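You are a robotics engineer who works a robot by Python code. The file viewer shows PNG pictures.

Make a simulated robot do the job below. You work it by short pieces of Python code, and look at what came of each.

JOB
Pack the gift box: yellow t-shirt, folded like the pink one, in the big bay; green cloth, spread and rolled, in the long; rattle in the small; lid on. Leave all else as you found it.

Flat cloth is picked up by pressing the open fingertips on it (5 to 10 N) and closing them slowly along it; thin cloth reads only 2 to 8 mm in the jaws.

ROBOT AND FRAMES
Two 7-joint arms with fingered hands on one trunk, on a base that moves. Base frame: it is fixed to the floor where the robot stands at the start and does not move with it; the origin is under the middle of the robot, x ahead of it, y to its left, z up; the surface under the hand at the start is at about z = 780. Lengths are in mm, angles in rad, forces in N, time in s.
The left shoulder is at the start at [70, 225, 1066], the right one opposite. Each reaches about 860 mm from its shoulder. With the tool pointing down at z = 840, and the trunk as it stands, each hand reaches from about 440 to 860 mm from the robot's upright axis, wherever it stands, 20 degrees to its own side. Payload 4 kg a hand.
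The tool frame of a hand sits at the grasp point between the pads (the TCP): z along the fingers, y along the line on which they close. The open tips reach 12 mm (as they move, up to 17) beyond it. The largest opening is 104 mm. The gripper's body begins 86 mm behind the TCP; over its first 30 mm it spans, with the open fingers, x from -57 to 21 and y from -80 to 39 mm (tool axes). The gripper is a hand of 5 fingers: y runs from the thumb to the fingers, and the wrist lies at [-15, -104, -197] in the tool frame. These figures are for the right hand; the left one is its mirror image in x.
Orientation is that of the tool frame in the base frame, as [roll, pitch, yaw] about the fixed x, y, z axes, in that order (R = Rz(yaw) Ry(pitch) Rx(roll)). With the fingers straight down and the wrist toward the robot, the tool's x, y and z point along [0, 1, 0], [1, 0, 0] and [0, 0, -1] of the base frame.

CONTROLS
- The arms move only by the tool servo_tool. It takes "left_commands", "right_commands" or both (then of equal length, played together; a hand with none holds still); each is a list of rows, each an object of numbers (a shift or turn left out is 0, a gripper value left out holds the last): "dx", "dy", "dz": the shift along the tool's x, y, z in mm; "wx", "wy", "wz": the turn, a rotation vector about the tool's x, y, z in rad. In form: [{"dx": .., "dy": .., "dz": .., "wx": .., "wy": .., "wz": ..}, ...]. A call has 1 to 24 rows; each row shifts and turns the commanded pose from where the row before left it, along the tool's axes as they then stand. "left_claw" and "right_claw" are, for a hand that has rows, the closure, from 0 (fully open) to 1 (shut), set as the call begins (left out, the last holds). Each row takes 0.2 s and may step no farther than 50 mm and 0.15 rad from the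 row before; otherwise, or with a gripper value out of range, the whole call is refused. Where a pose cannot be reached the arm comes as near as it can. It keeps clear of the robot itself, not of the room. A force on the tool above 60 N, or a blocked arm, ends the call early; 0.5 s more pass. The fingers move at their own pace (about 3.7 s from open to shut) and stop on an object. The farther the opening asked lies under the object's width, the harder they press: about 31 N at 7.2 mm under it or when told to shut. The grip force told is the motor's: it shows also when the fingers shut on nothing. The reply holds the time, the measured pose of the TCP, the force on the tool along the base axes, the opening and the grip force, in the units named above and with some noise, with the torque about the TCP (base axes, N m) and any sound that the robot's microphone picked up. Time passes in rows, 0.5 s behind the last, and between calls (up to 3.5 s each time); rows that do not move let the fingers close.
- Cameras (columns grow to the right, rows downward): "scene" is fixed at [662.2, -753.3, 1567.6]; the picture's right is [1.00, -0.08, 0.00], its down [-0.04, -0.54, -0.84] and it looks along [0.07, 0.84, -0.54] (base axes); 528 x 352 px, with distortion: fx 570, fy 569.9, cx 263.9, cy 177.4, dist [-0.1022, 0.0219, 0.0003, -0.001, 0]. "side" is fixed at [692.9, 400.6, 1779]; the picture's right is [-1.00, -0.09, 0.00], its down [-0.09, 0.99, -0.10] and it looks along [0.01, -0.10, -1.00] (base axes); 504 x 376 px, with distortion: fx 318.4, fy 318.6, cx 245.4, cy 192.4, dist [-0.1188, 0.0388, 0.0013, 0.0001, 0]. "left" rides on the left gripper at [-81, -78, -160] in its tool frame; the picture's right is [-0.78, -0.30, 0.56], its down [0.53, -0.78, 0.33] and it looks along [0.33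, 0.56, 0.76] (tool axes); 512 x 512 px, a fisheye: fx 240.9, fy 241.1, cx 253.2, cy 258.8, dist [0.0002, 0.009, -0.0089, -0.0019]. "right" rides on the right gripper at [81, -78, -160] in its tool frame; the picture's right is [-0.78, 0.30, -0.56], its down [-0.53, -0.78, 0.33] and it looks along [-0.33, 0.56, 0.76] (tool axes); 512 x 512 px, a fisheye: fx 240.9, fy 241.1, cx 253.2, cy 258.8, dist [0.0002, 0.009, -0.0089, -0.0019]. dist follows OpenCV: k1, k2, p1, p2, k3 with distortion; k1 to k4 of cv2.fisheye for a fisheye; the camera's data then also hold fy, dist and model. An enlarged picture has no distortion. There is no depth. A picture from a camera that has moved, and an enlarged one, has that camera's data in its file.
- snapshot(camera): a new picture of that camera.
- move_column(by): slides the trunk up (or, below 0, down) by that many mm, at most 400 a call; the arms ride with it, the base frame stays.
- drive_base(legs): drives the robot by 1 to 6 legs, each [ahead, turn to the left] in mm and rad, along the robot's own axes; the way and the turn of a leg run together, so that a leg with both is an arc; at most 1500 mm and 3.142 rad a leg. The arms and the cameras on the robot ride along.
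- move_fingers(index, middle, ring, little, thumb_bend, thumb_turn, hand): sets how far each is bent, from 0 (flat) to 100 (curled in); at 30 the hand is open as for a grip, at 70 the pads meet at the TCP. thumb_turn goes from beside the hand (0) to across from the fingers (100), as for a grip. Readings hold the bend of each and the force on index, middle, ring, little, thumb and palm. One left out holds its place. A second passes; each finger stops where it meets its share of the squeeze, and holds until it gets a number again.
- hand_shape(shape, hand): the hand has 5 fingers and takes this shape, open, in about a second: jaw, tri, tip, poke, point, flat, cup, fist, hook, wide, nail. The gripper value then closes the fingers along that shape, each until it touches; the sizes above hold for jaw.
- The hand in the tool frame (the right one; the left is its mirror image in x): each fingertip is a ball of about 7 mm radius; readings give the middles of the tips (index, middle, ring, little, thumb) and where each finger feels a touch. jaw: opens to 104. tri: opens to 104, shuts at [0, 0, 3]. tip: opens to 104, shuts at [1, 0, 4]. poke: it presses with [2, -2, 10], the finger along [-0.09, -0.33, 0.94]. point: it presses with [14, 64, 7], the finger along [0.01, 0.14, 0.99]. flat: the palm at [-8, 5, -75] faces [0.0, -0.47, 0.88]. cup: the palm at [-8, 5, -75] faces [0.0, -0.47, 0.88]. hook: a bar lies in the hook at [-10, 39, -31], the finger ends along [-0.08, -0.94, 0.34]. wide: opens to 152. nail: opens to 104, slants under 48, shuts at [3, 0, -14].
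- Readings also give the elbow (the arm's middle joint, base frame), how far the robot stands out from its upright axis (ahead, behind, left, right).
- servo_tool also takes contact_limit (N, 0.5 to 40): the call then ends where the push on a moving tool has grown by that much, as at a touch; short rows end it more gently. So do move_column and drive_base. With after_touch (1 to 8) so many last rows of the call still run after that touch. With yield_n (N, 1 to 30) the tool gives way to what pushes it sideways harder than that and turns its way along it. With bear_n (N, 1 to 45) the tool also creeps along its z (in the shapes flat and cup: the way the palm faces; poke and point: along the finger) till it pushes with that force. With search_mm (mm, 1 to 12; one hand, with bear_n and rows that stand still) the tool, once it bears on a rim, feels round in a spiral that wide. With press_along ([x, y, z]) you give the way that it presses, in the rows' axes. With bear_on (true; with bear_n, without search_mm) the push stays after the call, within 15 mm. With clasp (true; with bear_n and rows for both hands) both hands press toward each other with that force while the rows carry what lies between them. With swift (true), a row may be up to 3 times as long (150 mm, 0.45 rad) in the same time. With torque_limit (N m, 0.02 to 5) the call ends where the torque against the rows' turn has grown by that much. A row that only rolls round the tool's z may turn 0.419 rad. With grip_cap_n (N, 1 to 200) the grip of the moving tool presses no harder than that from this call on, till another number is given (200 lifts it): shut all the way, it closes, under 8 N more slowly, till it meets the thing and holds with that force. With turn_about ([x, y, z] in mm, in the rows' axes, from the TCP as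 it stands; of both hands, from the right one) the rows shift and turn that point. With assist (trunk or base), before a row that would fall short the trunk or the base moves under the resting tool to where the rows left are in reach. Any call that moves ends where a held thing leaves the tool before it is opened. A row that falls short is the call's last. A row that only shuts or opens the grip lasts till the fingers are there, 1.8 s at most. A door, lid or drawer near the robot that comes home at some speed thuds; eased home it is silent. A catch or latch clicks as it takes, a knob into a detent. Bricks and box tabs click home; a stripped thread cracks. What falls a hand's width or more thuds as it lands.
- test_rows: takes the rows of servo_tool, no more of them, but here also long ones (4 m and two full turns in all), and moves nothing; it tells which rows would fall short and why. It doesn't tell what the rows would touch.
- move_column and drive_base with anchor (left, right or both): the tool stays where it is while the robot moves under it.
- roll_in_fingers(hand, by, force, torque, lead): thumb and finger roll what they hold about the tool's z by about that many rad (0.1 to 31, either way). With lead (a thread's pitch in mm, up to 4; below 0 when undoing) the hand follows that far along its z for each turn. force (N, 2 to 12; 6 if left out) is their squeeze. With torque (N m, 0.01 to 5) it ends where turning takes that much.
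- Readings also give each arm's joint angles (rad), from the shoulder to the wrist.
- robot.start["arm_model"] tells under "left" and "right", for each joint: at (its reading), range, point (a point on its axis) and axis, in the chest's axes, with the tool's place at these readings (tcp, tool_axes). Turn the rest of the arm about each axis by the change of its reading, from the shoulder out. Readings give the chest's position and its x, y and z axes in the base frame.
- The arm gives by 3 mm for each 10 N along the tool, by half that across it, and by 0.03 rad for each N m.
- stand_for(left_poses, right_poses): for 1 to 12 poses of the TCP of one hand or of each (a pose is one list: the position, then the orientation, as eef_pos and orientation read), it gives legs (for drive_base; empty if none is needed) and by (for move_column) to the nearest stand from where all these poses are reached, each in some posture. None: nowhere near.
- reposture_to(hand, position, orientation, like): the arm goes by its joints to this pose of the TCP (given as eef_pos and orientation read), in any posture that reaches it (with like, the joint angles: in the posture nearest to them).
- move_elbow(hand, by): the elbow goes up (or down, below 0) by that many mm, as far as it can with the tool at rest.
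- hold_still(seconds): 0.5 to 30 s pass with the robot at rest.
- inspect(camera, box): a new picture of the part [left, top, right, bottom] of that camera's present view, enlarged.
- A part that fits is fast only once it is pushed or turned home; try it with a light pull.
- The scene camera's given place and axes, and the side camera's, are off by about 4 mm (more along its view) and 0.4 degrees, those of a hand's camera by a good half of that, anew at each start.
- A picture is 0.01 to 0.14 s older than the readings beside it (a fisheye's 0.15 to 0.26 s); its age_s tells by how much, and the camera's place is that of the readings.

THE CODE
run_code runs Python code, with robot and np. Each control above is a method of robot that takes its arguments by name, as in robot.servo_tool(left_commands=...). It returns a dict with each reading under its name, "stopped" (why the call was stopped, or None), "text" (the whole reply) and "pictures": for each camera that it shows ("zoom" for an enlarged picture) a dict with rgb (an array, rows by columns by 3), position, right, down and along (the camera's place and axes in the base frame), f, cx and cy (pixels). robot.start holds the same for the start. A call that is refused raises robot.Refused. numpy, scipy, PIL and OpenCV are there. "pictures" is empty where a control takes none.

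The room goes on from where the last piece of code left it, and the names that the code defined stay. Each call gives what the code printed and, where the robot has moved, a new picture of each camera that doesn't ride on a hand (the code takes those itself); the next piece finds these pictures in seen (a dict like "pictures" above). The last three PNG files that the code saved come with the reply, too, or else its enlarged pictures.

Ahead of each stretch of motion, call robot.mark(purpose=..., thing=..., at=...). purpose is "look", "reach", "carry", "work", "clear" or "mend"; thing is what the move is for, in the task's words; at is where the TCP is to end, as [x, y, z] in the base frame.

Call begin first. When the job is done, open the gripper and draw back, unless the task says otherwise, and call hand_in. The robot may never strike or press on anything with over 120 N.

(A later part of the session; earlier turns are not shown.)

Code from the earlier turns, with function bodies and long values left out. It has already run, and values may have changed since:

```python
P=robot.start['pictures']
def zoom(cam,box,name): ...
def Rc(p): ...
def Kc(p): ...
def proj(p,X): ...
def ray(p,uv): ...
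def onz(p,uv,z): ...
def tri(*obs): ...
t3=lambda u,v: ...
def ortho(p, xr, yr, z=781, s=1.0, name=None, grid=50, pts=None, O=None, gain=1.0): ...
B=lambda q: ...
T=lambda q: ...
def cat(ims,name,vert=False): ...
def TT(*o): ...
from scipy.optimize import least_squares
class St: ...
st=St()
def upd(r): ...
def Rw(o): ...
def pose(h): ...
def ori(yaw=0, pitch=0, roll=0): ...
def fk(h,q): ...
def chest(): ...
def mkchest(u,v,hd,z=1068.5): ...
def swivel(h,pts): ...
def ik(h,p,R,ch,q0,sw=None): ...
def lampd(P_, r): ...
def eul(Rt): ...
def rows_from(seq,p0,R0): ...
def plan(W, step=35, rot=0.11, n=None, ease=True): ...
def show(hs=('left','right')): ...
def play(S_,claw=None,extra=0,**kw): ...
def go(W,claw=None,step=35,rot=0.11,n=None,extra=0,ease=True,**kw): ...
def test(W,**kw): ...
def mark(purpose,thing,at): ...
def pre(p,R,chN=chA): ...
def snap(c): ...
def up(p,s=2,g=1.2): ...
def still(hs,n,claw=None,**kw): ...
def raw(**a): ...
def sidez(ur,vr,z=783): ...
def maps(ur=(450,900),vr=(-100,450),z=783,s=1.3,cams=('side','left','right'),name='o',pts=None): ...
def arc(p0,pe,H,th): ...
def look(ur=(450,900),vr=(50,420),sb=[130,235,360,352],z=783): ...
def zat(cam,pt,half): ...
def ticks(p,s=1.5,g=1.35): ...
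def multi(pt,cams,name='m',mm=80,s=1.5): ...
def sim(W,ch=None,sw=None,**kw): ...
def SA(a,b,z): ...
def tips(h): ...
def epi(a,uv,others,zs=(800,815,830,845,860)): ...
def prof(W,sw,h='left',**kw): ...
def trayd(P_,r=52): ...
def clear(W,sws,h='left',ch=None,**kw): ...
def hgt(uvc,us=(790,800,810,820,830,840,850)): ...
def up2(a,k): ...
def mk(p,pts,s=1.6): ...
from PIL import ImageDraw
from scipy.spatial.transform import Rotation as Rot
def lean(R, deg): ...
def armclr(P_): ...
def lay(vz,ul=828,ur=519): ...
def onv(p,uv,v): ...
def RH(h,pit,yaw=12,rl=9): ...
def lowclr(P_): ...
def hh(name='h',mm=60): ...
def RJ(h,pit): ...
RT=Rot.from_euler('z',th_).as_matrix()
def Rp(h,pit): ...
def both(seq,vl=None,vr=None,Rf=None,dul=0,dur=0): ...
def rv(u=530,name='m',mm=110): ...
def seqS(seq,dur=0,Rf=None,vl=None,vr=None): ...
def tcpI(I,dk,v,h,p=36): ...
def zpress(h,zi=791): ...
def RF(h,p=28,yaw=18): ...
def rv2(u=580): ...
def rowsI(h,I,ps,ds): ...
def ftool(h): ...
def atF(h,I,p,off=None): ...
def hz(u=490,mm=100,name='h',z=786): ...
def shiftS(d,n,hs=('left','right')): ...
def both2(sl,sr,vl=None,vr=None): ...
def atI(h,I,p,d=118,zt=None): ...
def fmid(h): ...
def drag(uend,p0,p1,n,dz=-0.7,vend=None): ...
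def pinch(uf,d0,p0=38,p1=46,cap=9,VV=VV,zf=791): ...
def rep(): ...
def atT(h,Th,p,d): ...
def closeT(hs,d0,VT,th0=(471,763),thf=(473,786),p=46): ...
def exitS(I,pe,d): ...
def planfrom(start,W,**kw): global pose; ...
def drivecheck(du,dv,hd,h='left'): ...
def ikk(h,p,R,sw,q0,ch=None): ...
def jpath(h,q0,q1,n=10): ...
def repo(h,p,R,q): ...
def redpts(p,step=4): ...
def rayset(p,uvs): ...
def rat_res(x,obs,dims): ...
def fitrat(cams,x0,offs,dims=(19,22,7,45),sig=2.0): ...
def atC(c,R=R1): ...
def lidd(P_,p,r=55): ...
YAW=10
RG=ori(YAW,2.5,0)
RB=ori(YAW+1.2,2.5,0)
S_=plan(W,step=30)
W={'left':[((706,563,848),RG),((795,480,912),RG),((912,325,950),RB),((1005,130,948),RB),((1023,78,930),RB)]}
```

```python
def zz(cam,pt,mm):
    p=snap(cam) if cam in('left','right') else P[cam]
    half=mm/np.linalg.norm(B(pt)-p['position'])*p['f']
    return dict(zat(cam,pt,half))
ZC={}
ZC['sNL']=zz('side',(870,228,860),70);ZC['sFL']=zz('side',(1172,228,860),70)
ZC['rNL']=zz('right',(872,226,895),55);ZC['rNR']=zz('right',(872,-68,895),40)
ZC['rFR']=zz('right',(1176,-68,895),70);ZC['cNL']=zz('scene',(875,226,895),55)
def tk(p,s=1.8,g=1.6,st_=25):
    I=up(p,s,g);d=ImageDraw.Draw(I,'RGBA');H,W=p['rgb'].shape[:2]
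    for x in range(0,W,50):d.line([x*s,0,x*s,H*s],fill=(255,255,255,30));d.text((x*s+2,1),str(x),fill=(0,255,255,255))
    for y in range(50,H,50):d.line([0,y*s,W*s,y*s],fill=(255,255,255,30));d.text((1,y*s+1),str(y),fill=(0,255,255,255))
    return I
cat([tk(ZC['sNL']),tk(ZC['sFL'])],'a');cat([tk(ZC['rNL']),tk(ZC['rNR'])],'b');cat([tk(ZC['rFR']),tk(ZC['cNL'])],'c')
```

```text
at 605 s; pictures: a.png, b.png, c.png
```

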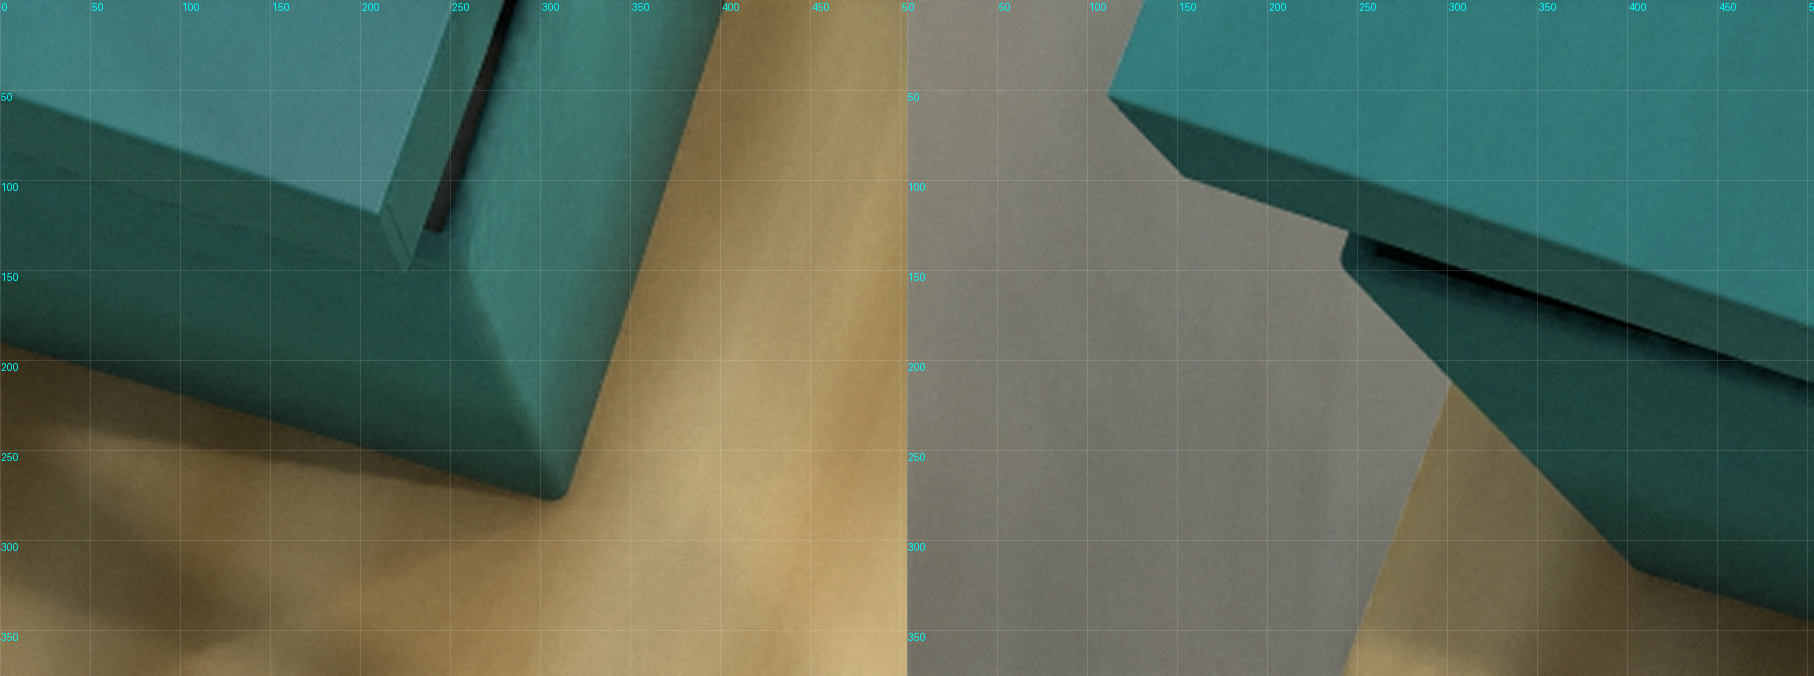

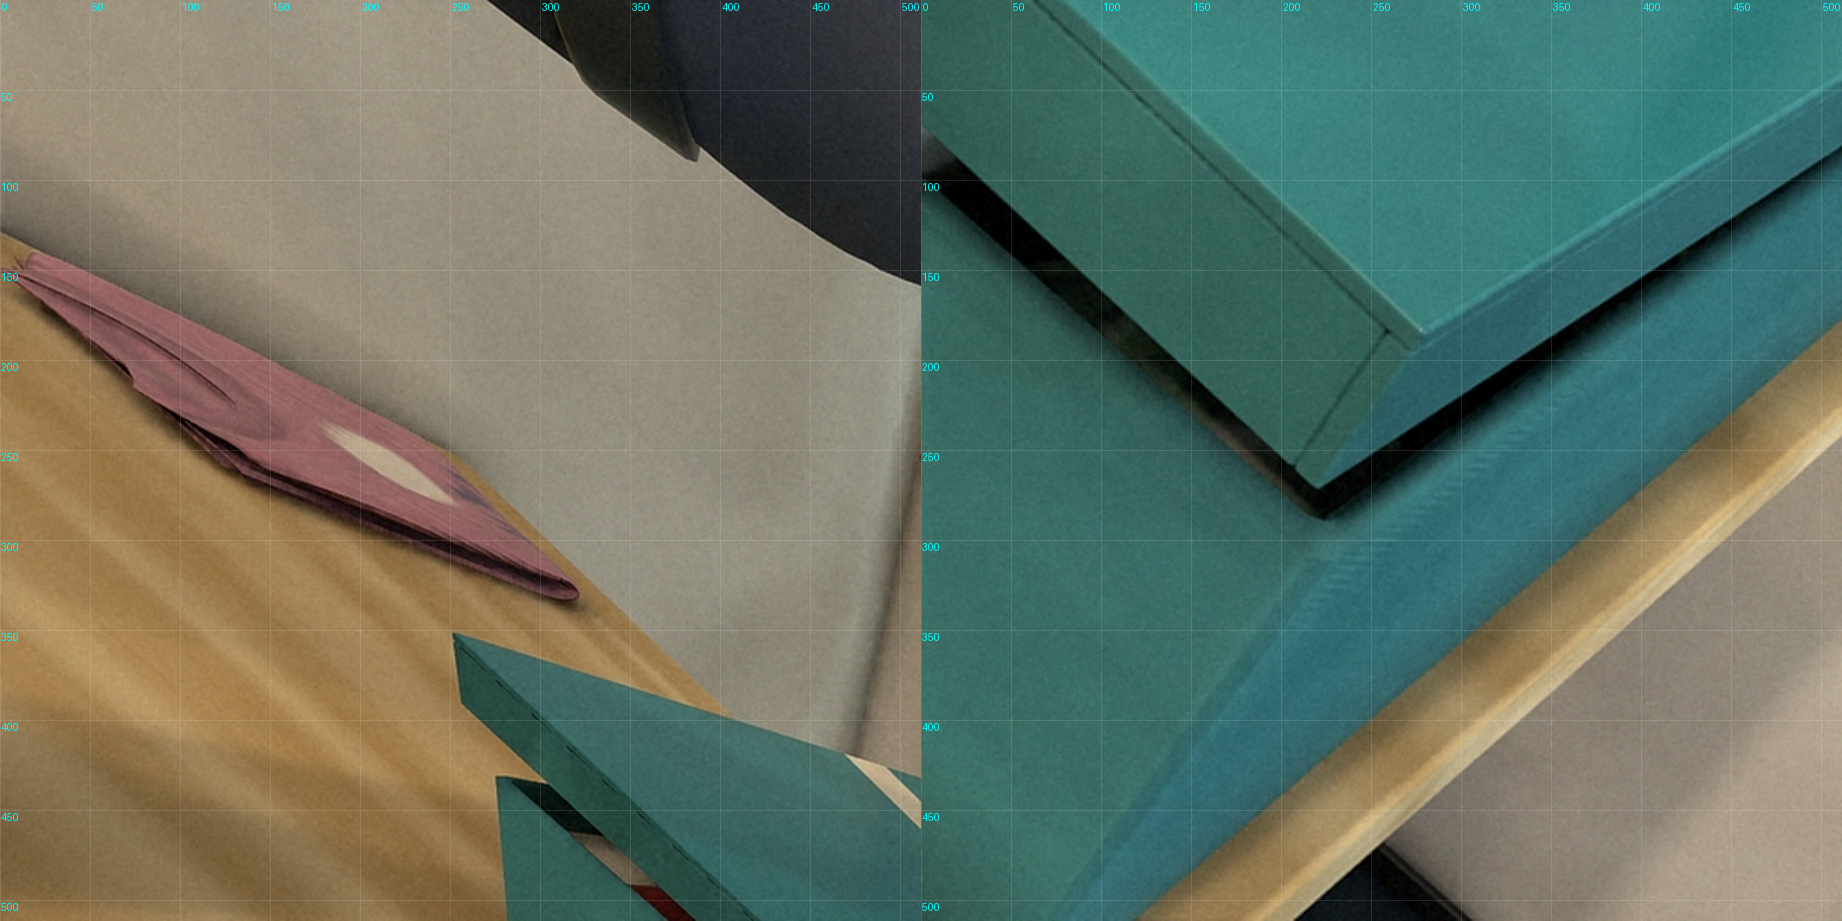

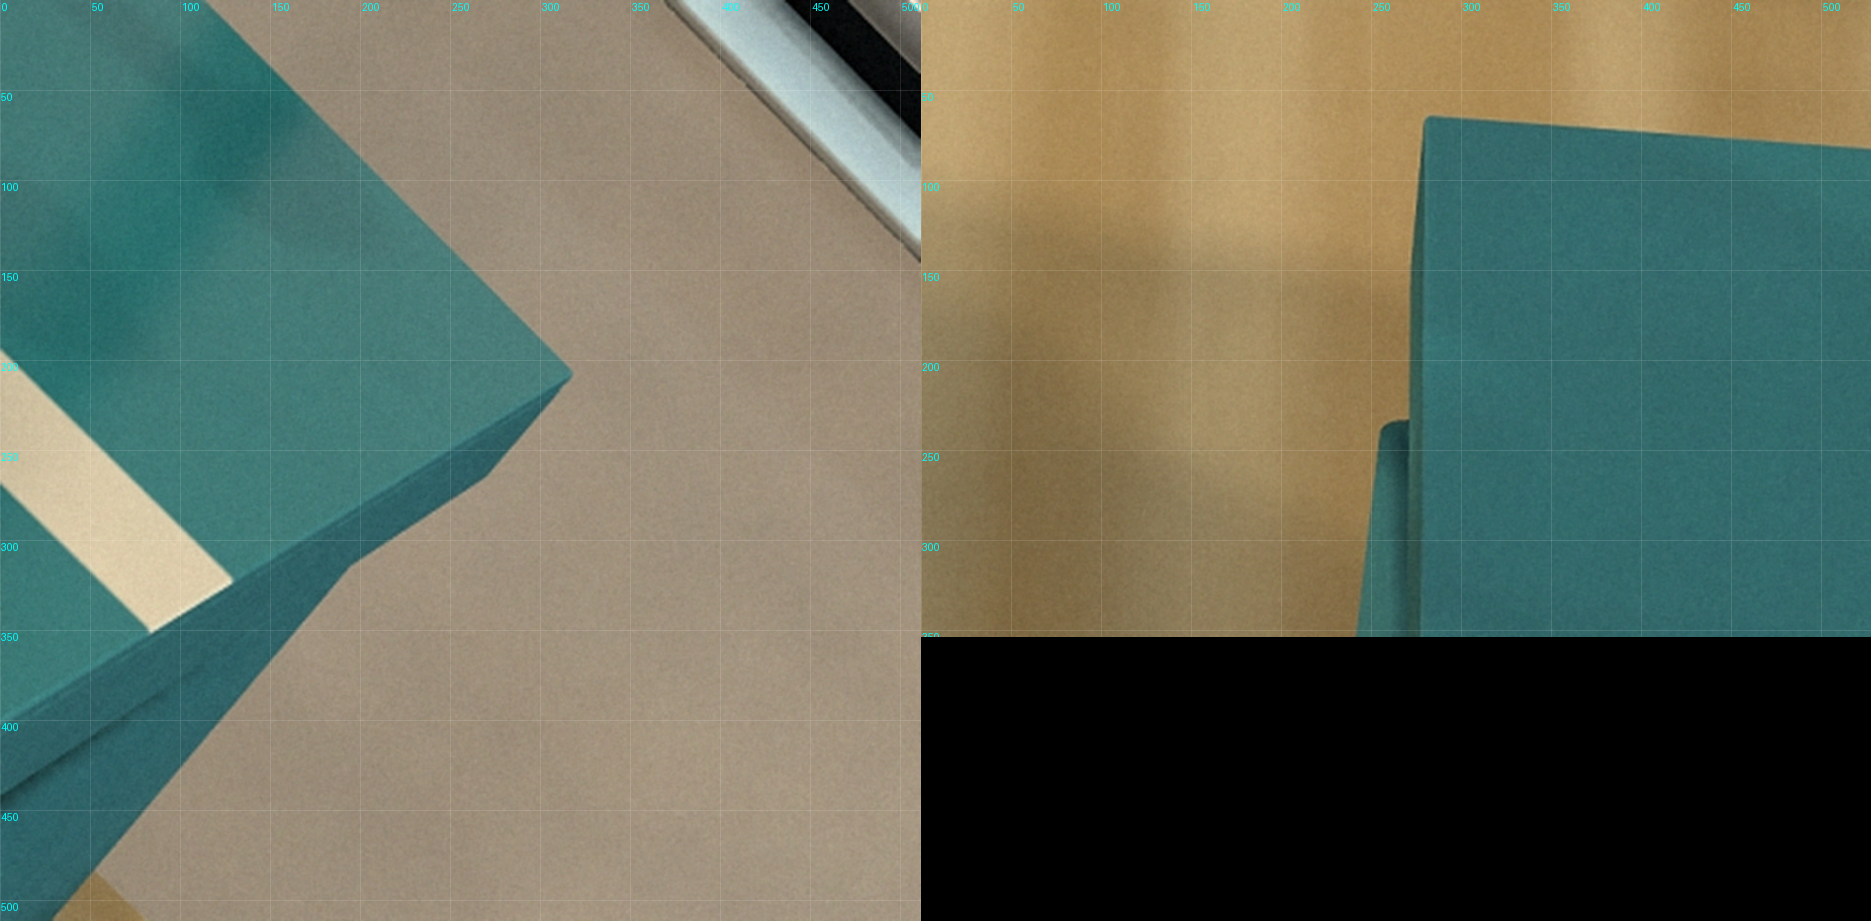

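```python
from scipy.ndimage import map_coordinates, gaussian_filter
ZC['lFull']=snap('left')
CAMI={'s':0,'c':1,'r':2,'l':3}
# x: lid pos3, lid rot3 (rad*150), Lu,Lv,h,w ; box u,v,yaw(rad*150),Bu,Bv,H,t ; cams 4*6
def unpack(x):
    Rl=Rot.from_rotvec(x[3:6]/150).as_matrix();Rb=Rot.from_rotvec([0,0,x[12]/150]).as_matrix()
    def lid(a,b,c,da=0,db=0): return x[:3]+Rl@np.array([a*x[6]/2+da*x[9],b*x[7]/2+db*x[9],-c*x[8]])
    def box(a,b,c,inn=0): return np.array([x[10],x[11],781.5])+Rb@np.array([a*(x[13]/2-inn*x[16]),b*(x[14]/2-inn*x[16]),c*x[15]])
    return lid,box
def mp(x,spec):
    lid,box=unpack(x);return (lid if spec[0]=='L' else box)(*spec[1:])
def cproj(x,key,X,pic):
    i=17+6*CAMI[key[0]];X=np.atleast_2d(X)@RT.T
    c=pic['position'];X=(X-c-x[i:i+3])@Rot.from_rotvec(x[i+3:i+6]/1000).as_matrix().T+c
    return proj(pic,X)
assert np.allclose(B((1,2,3)),RT@np.array([1,2,3.]))
PT=[('sNL',('L',-1,1,0),(380,213)),('sNL',('L',-1,1,1),(406,272)),('sNL',('B',-1,1,1,1),(443,235)),
('sFL',('L',1,1,0),(201,96)),('sFL',('L',1,1,1),(278,178)),('sFL',('B',1,1,1,1),(466,252)),('sFL',('B',1,1,0),(726,570)),('sNL',('B',-1,1,0),(564,503)),
('rNL',('L',-1,1,0),(453,632)),('rNL',('L',-1,1,1),(462,702)),('rNL',('B',-1,1,1),(495,775)),('rNL',('B',-1,1,1,1),(513,782)),
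('rNR',('L',-1,-1,0),(504,333)),('rNR',('L',-1,-1,1),(397,489)),('rNR',('B',-1,-1,1,1),(402,520)),
('rFR',('L',1,-1,0),(574,374)),('rFR',('L',1,-1,1),(486,477)),('rFR',('L',0,-1,0,1,0),(233,581)),('rFR',('L',0,-1,0,-1,0),(151,632)),
('cNL',('L',-1,1,0),(503,116)),('cNL',('L',-1,1,1),(490,272)),('cNL',('B',-1,1,1),(460,419))]
PT=[(k,s,(np.array(uv)+0.5)/1.8-0.5) for k,s,uv in PT]
x0=np.r_[1024,79,919,0,0,-3,310,300,22.2,12.3,1022,80,1.7,298,288,98.5,4,np.zeros(24)]
sig=np.r_[[30]*3,[20]*3,1.5,1.5,0.5,1,30,30,10,3,3,3,2,[4]*3,[7]*3,[4]*3,[7]*3,[2.5]*3,[4]*3,[2.5]*3,[4]*3]
def resP(x,PT,pics,w=1.0): 
    return np.concatenate([w*(cproj(x,k,mp(x,s),pics[k])[0]-uv) for k,s,uv in PT]) if PT else np.zeros(0)
sol=least_squares(lambda x:np.r_[resP(x,PT,ZC),(x-x0)/sig],x0,loss='soft_l1',f_scale=2)
def rep(x):
    print('lid c',x[:3].round(1),'rot deg',np.degrees(x[3:6]/150).round(2),'dims',x[6:10].round(1))
    print('box c',x[10:12].round(1),'yaw',np.degrees(x[12]/150).round(2),'dims',x[13:17].round(1));print(x[17:].reshape(4,6).round(1))
    lid,box=unpack(x)
    for a,b in((-1,1),(1,1),(1,-1),(-1,-1)):print((a,b),'lid bottom - rim',(lid(a,b,1)-box(a,b,1)).round(1))
x1=sol.x;rep(x1);print(resP(x1,PT,ZC).reshape(-1,2).round(1).tolist())
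```

```text
lid c [1019.6   83.4  919.4] rot deg [ 0.3 -0.8 -1.1] dims [310.4 297.8  22.5  12.4]
box c [1016.9   81.8] yaw 0.71 dims [298.5 290.9  98.6   3.7]
[[-0.1  0.4 -0.5 -0.7 -1.1  1. ]
 [-2.  -1.   1.4  0.7  1.  -8.1]
 [ 0.9  0.2 -0.5 -6.8 -2.2  1.1]
 [ 0.   0.   0.   0.   0.   0. ]]
(-1, 1) lid bottom - rim [ 1.7  9.9 15.6]
(1, 1) lid bottom - rim [13.5  0.5 19.8]
(1, -1) lid bottom - rim [ 4.4 -6.4 17.9]
(-1, -1) lid bottom - rim [-7.4  3.1 13.8]
[[0.0, -0.3], [0.6, 2.3], [-0.8, -2.1], [-0.3, -0.0], [0.4, -0.2], [-0.0, 0.4], [-0.1, -0.2], [0.1, 0.3], [1.9, 1.0], [2.0, 2.0], [-4.5, -2.9], [-2.2, -1.3], [0.4, 0.4], [-0.3, -0.8], [-0.2, 0.1], [0.3, -0.6], [-0.5, -0.1], [0.3, 0.6], [0.1, 0.3], [0.0, -0.1], [-1.1, -2.6], [1.1, 2.9]]
at 605 s; pictures: none, as the robot has not moved
```

```python
def edges():
    E=[]
    for c in (0,1):
        E+=[(('L',-1,1,c),('L',1,1,c)),(('L',1,1,c),('L',1,-1,c)),(('L',1,-1,c),('L',-1,-1,c)),(('L',-1,-1,c),('L',-1,1,c))]
        E+=[(('B',-1,1,c),('B',1,1,c)),(('B',1,1,c),('B',1,-1,c)),(('B',1,-1,c),('B',-1,-1,c)),(('B',-1,-1,c),('B',-1,1,c))]
    for a in(-1,1):
        for b in(-1,1):E+=[(('L',a,b,0),('L',a,b,1)),(('B',a,b,0),('B',a,b,1))]
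        E+=[(('L',0,1,0,a,0),('L',0,-1,0,a,0)),(('L',1,0,0,0,a),('L',-1,0,0,0,a))]
    E+=[(('B',-1,1,1,1),('B',1,1,1,1)),(('B',1,-1,1,1),('B',-1,-1,1,1)),(('B',-1,-1,1,1),('B',-1,1,1,1))]
    return E
def overlay(x,k,pic,s=1.8,g=1.6):
    I=up(pic,s,g);d=ImageDraw.Draw(I,'RGBA')
    for a,b in edges():
        X=np.linspace(mp(x,a),mp(x,b),40)
        c=(X@RT.T-pic['position'])@Rc(pic).T
        uv=(cproj(x,k,X,pic)+0.5)*s-0.5
        for q,cc in zip(uv,c):
            if cc[2]>30:d.ellipse([q[0]-1.2,q[1]-1.2,q[0]+1.2,q[1]+1.2],fill=(255,60,60,255) if a[0]=='L' else (255,255,0,255))
    return I
pr=snap('right');print(proj(pr,[B((870,226,895)),B((870,-68,895)),B((1176,-68,895)),B((870,226,782))]))
c=proj(pr,B((872,226,880)))[0]
ZC['rNL2']=dict(robot.inspect(camera='right',box=[int(c[0]-40),int(c[1]-40),int(c[0]+40),int(c[1]+40)])['pictures']['zoom'])
ZC['sAll']=zz('side',(1020,120,870),230)
cat([overlay(x1,'r',ZC['rNL2']),overlay(x1,'r',pr)],'a')
cat([overlay(x1,'s',ZC['sAll']),overlay(x1,'l',ZC['lFull'])],'b')
```

```text
[[ 53.8 116.2]
 [176.  248.5]
 [257.2 190.4]
 [ 41.5 173.8]]
at 605 s; pictures: a.png, b.png
```

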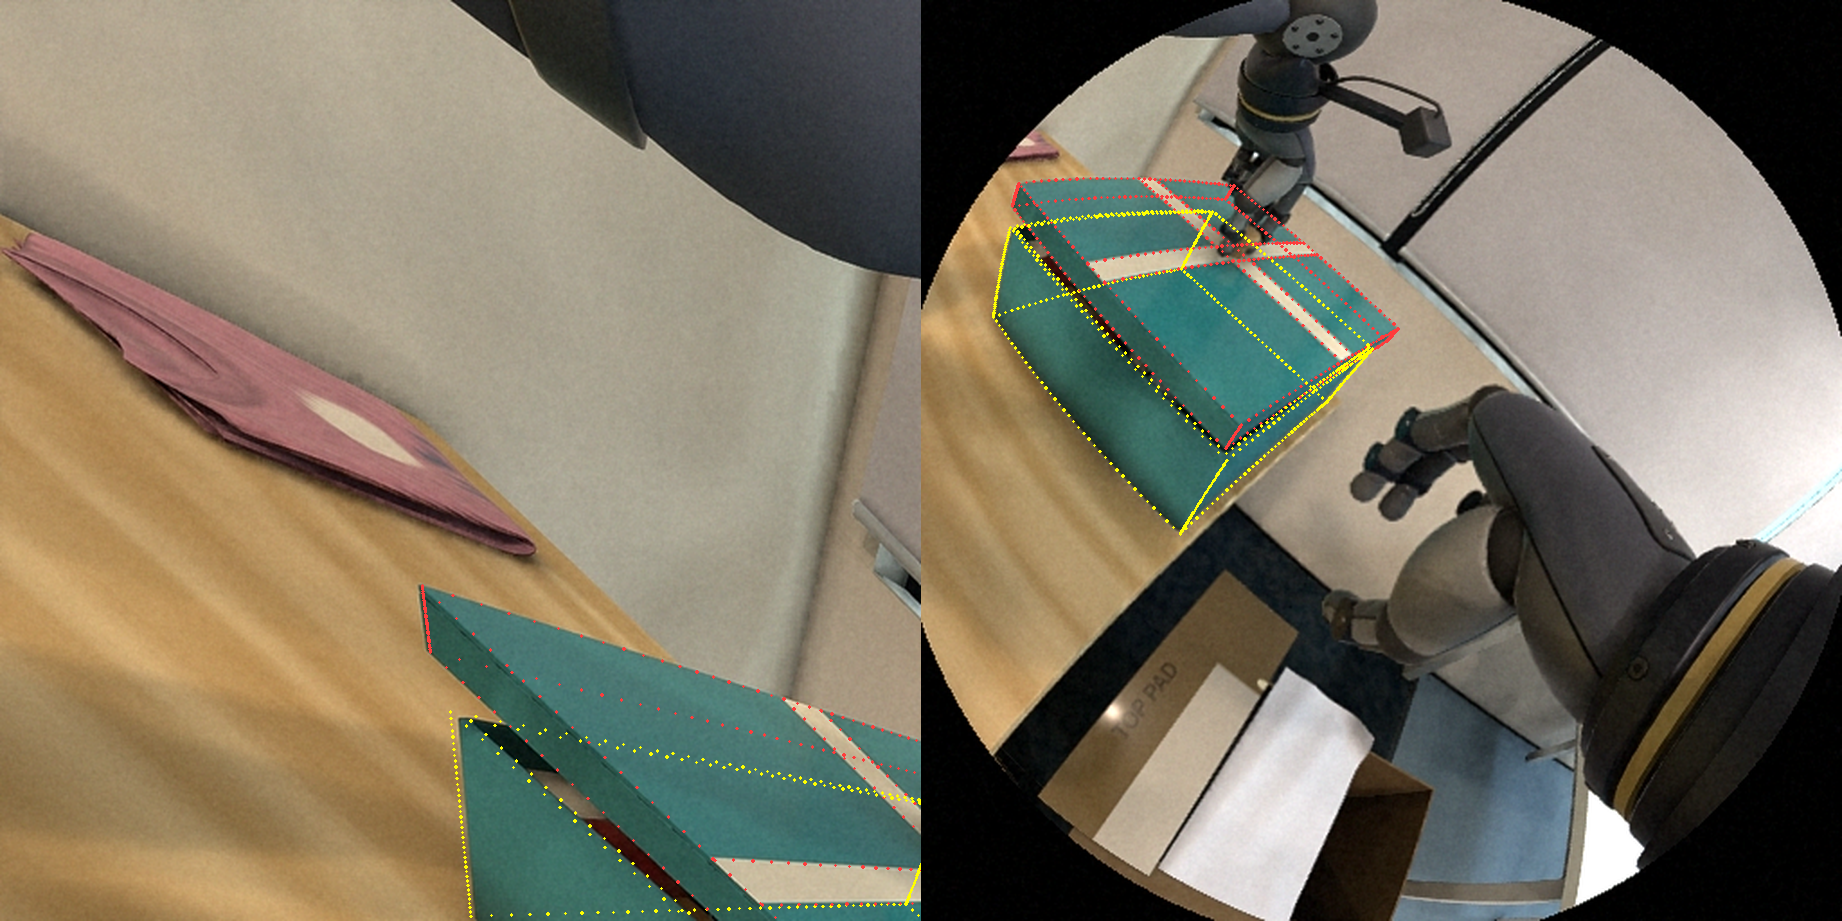

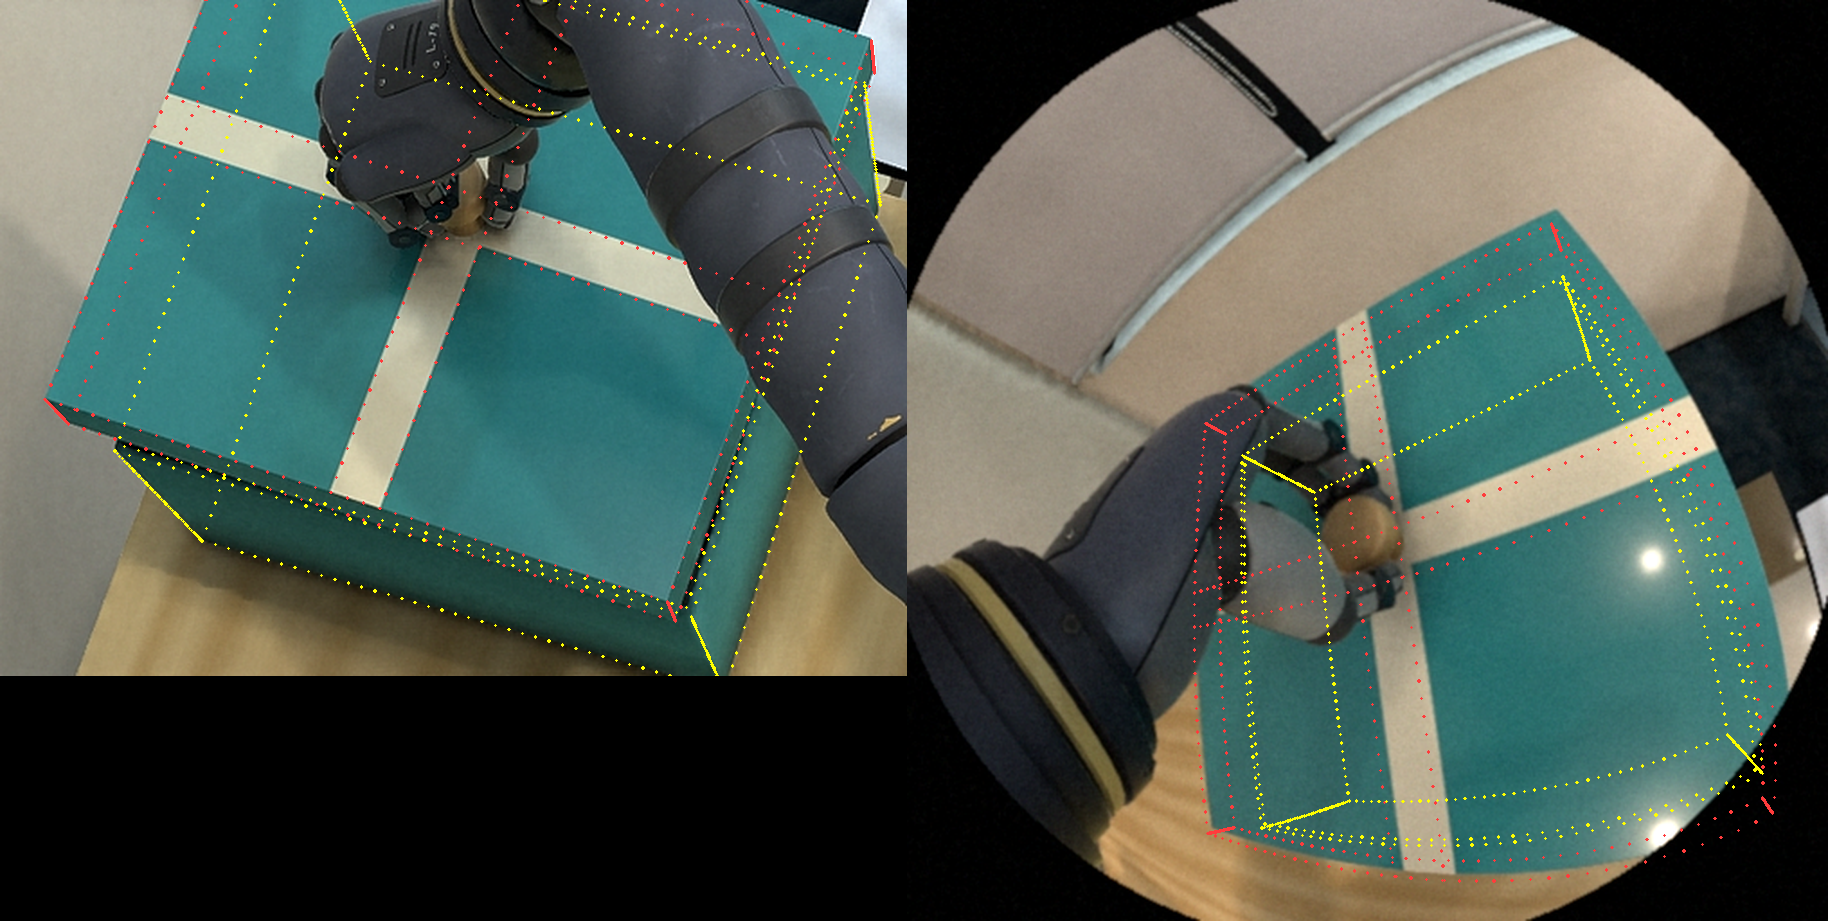

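```python
def E_(kind):
    L=lambda *a:('L',)+a;Bx=lambda *a:('B',)+a
    top={'l':(L(-1,1,0),L(1,1,0)),'f':(L(1,1,0),L(1,-1,0)),'r':(L(1,-1,0),L(-1,-1,0)),'n':(L(-1,-1,0),L(-1,1,0))}
    bot={'l':(L(-1,1,1),L(1,1,1)),'r':(L(1,-1,1),L(-1,-1,1)),'n':(L(-1,-1,1),L(-1,1,1))}
    bb={'l':(Bx(-1,1,0),Bx(1,1,0)),'r':(Bx(1,-1,0),Bx(-1,-1,0)),'n':(Bx(-1,-1,0),Bx(-1,1,0))}
    rib=[(L(0,1,0,a,0),L(0,-1,0,a,0)) for a in(-1,1)]+[(L(1,0,0,0,a),L(-1,0,0,0,a)) for a in(-1,1)]
    if kind=='s':return [top['l'],top['f'],top['r'],bb['l'],bb['n']]+rib
    if kind=='r':return [top['l'],top['f'],bot['n'],bot['r'],bb['n'],bb['r']]+rib
    if kind=='c':return [top['l'],bb['n']]+rib
    if kind=='l':return list(top.values())+rib
def findedges(x,key,pic,win,thr=9):
    im=gaussian_filter(pic['rgb'].astype(float),(1,1,0));H,W=im.shape[:2];out=[]
    for a,b in E_(key[0]):
        ts=np.linspace(0.03,0.97,48);A,Bb=mp(x,a),mp(x,b);X=A+np.outer(ts,Bb-A)
        c=(X@RT.T-pic['position'])@Rc(pic).T
        uv=cproj(x,key,X,pic);uv2=cproj(x,key,X+(Bb-A)*0.002,pic);d=uv2-uv;d/=np.linalg.norm(d,axis=1)[:,None];n=np.c_[-d[:,1],d[:,0]]
        for t,q,nn,cc in zip(ts,uv,n,c):
            if cc[2]<30 or not(win+2<q[0]<W-win-2 and win+2<q[1]<H-win-2):continue
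            if pic.get('model')=='fisheye' and np.hypot(q[0]-256,q[1]-256)>250:continue
            s=np.arange(-win,win+.01,.25);pp=q+np.outer(s,nn)
            v=np.stack([map_coordinates(im[...,k],[pp[:,1],pp[:,0]],order=1) for k in range(3)],1)
            g=np.linalg.norm(v[8:]-v[:-8],axis=1)/2;k=g.argmax()
            if g[k]<thr or k<2 or k>len(g)-3:continue
            teal=lambda c_:c_[1]>1.35*c_[0] and c_[2]>1.2*c_[0]
            if not(teal(v[max(k-4,0)]) or teal(v[min(k+12,len(v)-1)])):continue
            m=g>0.7*g[k];m&=abs(np.arange(len(g))-k)<8
            out.append((a,b,t,q+nn*(s[4:-4][m]*g[m]).sum()/g[m].sum(),nn))
    return out
def resE(x,EE,pics):
    r=[];lid,box=unpack(x);cache={}
    def m(s):
        if s not in cache:cache[s]=(lid if s[0]=='L' else box)(*s[1:])
        return cache[s]
    for k,E in EE.items():
        if not E:continue
        X=np.array([m(a)*(1-t)+m(b)*t for a,b,t,q,n in E])
        r.append(((cproj(x,k,X,pics[k])-np.array([e[3] for e in E]))*np.array([e[4] for e in E])).sum(1))
    return np.concatenate(r)
def efit(x,pics,PT,wins=(6,4,3),keys=None,prior=None,sg=None):
    prior=x0 if prior is None else prior;sg=sig if sg is None else sg
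    for w in wins:
        EE={k:findedges(x,k,pics[k],w) for k in (keys or pics)}
        x=least_squares(lambda x:np.r_[resE(x,EE,pics)*0.8,resP(x,PT,pics),(x-prior)/sg],x,loss='soft_l1',f_scale=1.0).x
    print({k:(len(E),round(float(np.median(abs(resE(x,{k:E},pics)))),2)) for k,E in EE.items() if E});return x
ZC['rAll']=zz('right',(960,60,880),190);ZC['cAll']=zz('scene',(950,120,880),130);ZC['rFull']=pr
f18=lambda uv:(np.array(uv)+0.5)/1.8-0.5
PL=[('lFull',('L',1,-1,0),f18((1557-907,209))),('lFull',('L',-1,1,0),f18((1212-907,828))),('lFull',('L',-1,0,0,0,1),f18((1405-907,871))),('lFull',('L',0,-1,0,1,0),f18((1690-907,396)))]
PT2=[p for p in PT if not(p[1][0]=='B' and len(p[1])==4)]
x2=least_squares(lambda x:np.r_[resP(x,PT2+PL,ZC),(x-x0)/sig],x1,loss='soft_l1',f_scale=2).x
x2=efit(x2,ZC,PT2,keys=['sNL','sFL','sAll','rNR','rFR','rAll','rFull','cNL','cAll','lFull']);rep(x2)
print(resP(x2,PT2,ZC).reshape(-1,2).round(1).tolist())
cat([overlay(x2,'r',ZC['rAll']),overlay(x2,'l',ZC['lFull'])],'a')
```

```text
{'sNL': (8, 0.45), 'sFL': (17, 0.13), 'sAll': (195, 0.26), 'rNR': (50, 0.24), 'rFR': (31, 0.37), 'rAll': (332, 0.13), 'rFull': (330, 0.24), 'cNL': (7, 0.12), 'cAll': (83, 0.22), 'lFull': (237, 0.12)}
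lid c [1022.5   81.1  921.6] rot deg [ 0.1 -1.4 -1.1] dims [309.8 300.4  23.   12.4]
box c [1021.3   79. ] yaw 0.83 dims [299.8 291.8  98.7   3.9]
[[-0.4  0.1  0.4 -0.3  2.9  3. ]
 [-3.9 -0.1 -4.8 -2.5  4.5 -3.3]
 [ 1.3 -3.2 -0.8 -3.1  6.6  1.7]
 [ 0.1  3.2 -0.9 -4.2 -2.7 -1.2]]
(-1, 1) lid bottom - rim [ 1.8 11.5 15.2]
(1, 1) lid bottom - rim [11.7  1.2 22.5]
(1, -1) lid bottom - rim [ 1.7 -7.3 21.7]
(-1, -1) lid bottom - rim [-8.1  3.  14.4]
[[-1.1, 0.1], [-0.7, 2.9], [-0.4, -8.0], [-1.5, -0.8], [-0.1, -0.4], [-0.0, 0.2], [-0.4, -0.7], [-0.0, 1.2], [-2.2, -0.9], [1.2, -0.5], [-0.5, 0.2], [-1.0, 0.2], [0.3, -0.9], [-1.5, 1.0], [0.4, 0.1], [-0.1, -0.0], [-0.0, -0.5], [-0.6, -0.1]]
at 605 s; pictures: a.png
```

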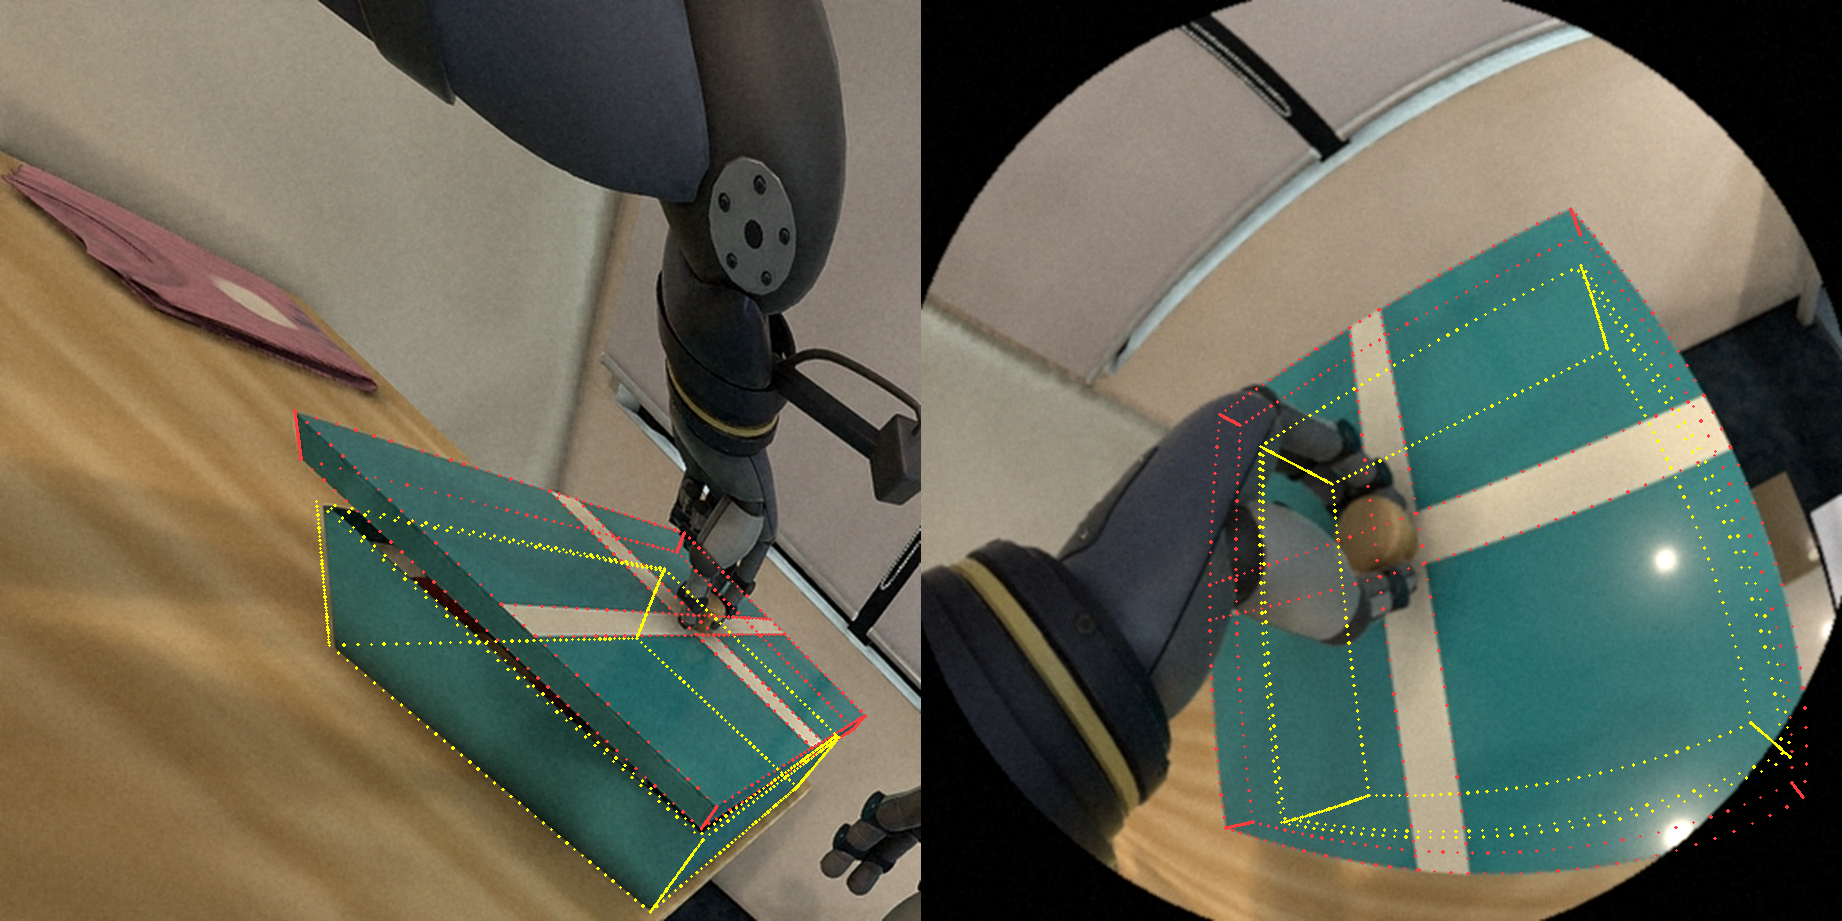

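```python
def corr(x,gap):
    lid,box=unpack(x);Rl=Rot.from_rotvec(x[3:6]/150).as_matrix();Rb=Rot.from_rotvec([0,0,x[12]/150]).as_matrix()
    dR=Rb@Rl.T;c=lid(0,0,1);tgt=box(0,0,1)+[0,0,gap]
    p,R=pose('left');return tgt+dR@(p-c),dR@R,dR,tgt-c
p1,R1,dR,dp=corr(x2,4.5);print(p1,dp,np.degrees(Rot.from_matrix(dR).as_rotvec()))
mark('carry','lid',(p1[0],p1[1],p1[2]-24))
pb=pose('left')
go({'left':[(p1,R1)]},n=5)
show(['left'])
def shots():
    D={}
    D['sNL']=zz('side',(870,228,860),70);D['sFL']=zz('side',(1172,228,860),70);D['sAll']=zz('side',(1020,120,870),230)
    D['rNR']=zz('right',(872,-68,885),40);D['rFR']=zz('right',(1176,-68,885),70);D['rAll']=zz('right',(960,60,880),190);D['rFull']=snap('right')
    D['cNL']=zz('scene',(875,226,885),55);D['cAll']=zz('scene',(950,120,880),130);D['lFull']=snap('left');return D
def moved(x,pb):
    p,R=pose('left');dR=R@pb[1].T;y=x.copy();y[:3]=p+dR@(x[:3]-pb[0]);y[3:6]=150*(Rot.from_matrix(dR)*Rot.from_rotvec(x[3:6]/150)).as_rotvec();return y
ZD=shots();x3=moved(x2,pb)
sg2=np.r_[[30]*3,[20]*3,[0.05]*4,1,1,0.5,[0.05]*4,[0.05]*12,[0.5]*12]
x3=efit(x3,ZD,[],prior=x3.copy(),sg=sg2,wins=(7,5,3));rep(x3)
cat([overlay(x3,'r',ZD['rAll']),overlay(x3,'r',ZD['rNR'])],'a');cat([tk(ZD['sNL']),tk(ZD['sFL'])],'b')
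```

```text
[1021.4   75.7  918.4] [ -1.8  -2.1 -13.9] [-0.2  1.4  1.9]
  | left joints allow a turn about the tool's z of: [1.222, -0.524]
left p [1020.8   75.8  918.1] y [0.97, 0.22, 0.02] z [0.02, 0.0, -1.0] F [ 0.5  1.  -0.8] w 19.5 g 19.6 ff [10.2, 8.9, 0.1, 0.0, 23.9, 0.0] 
    elbow [ 671.4  262.1 1075. ] sw 59 q [1.25, -0.11, -1.16, 0.93, 0.49, -1.33, 0.99] lamp 138
t 606.5 stopped None chest [ 328.9   21.6 1172.8] hd 10.9
{'sNL': (9, 0.6), 'sFL': (18, 0.15), 'sAll': (198, 0.25), 'rNR': (3, 0.56), 'rFR': (35, 0.3), 'rAll': (289, 0.13), 'rFull': (287, 0.13), 'cNL': (8, 0.11), 'cAll': (79, 0.24), 'lFull': (236, 0.13)}
lid c [1020.8   79.2  907.3] rot deg [-0.4 -0.1  0.5] dims [309.8 300.4  23.   12.5]
box c [1020.8   82.6] yaw 0.71 dims [299.8 291.8  98.7   3.9]
[[-0.4  0.1  0.4 -0.3  2.9  3. ]
 [-3.9 -0.1 -4.9 -2.5  4.5 -3.3]
 [ 0.1 -0.6 -0.5 -3.4  6.8  1.8]
 [ 0.   3.3 -0.9 -4.1 -2.9 -1.1]]
(-1, 1) lid bottom - rim [-4.4  1.2  2.8]
(1, 1) lid bottom - rim [5.5 0.2 3.3]
(1, -1) lid bottom - rim [ 4.6 -8.3  5.5]
(-1, -1) lid bottom - rim [-5.4 -7.3  5. ]
at 606 s; pictures: scene, side, a.png, b.png
```

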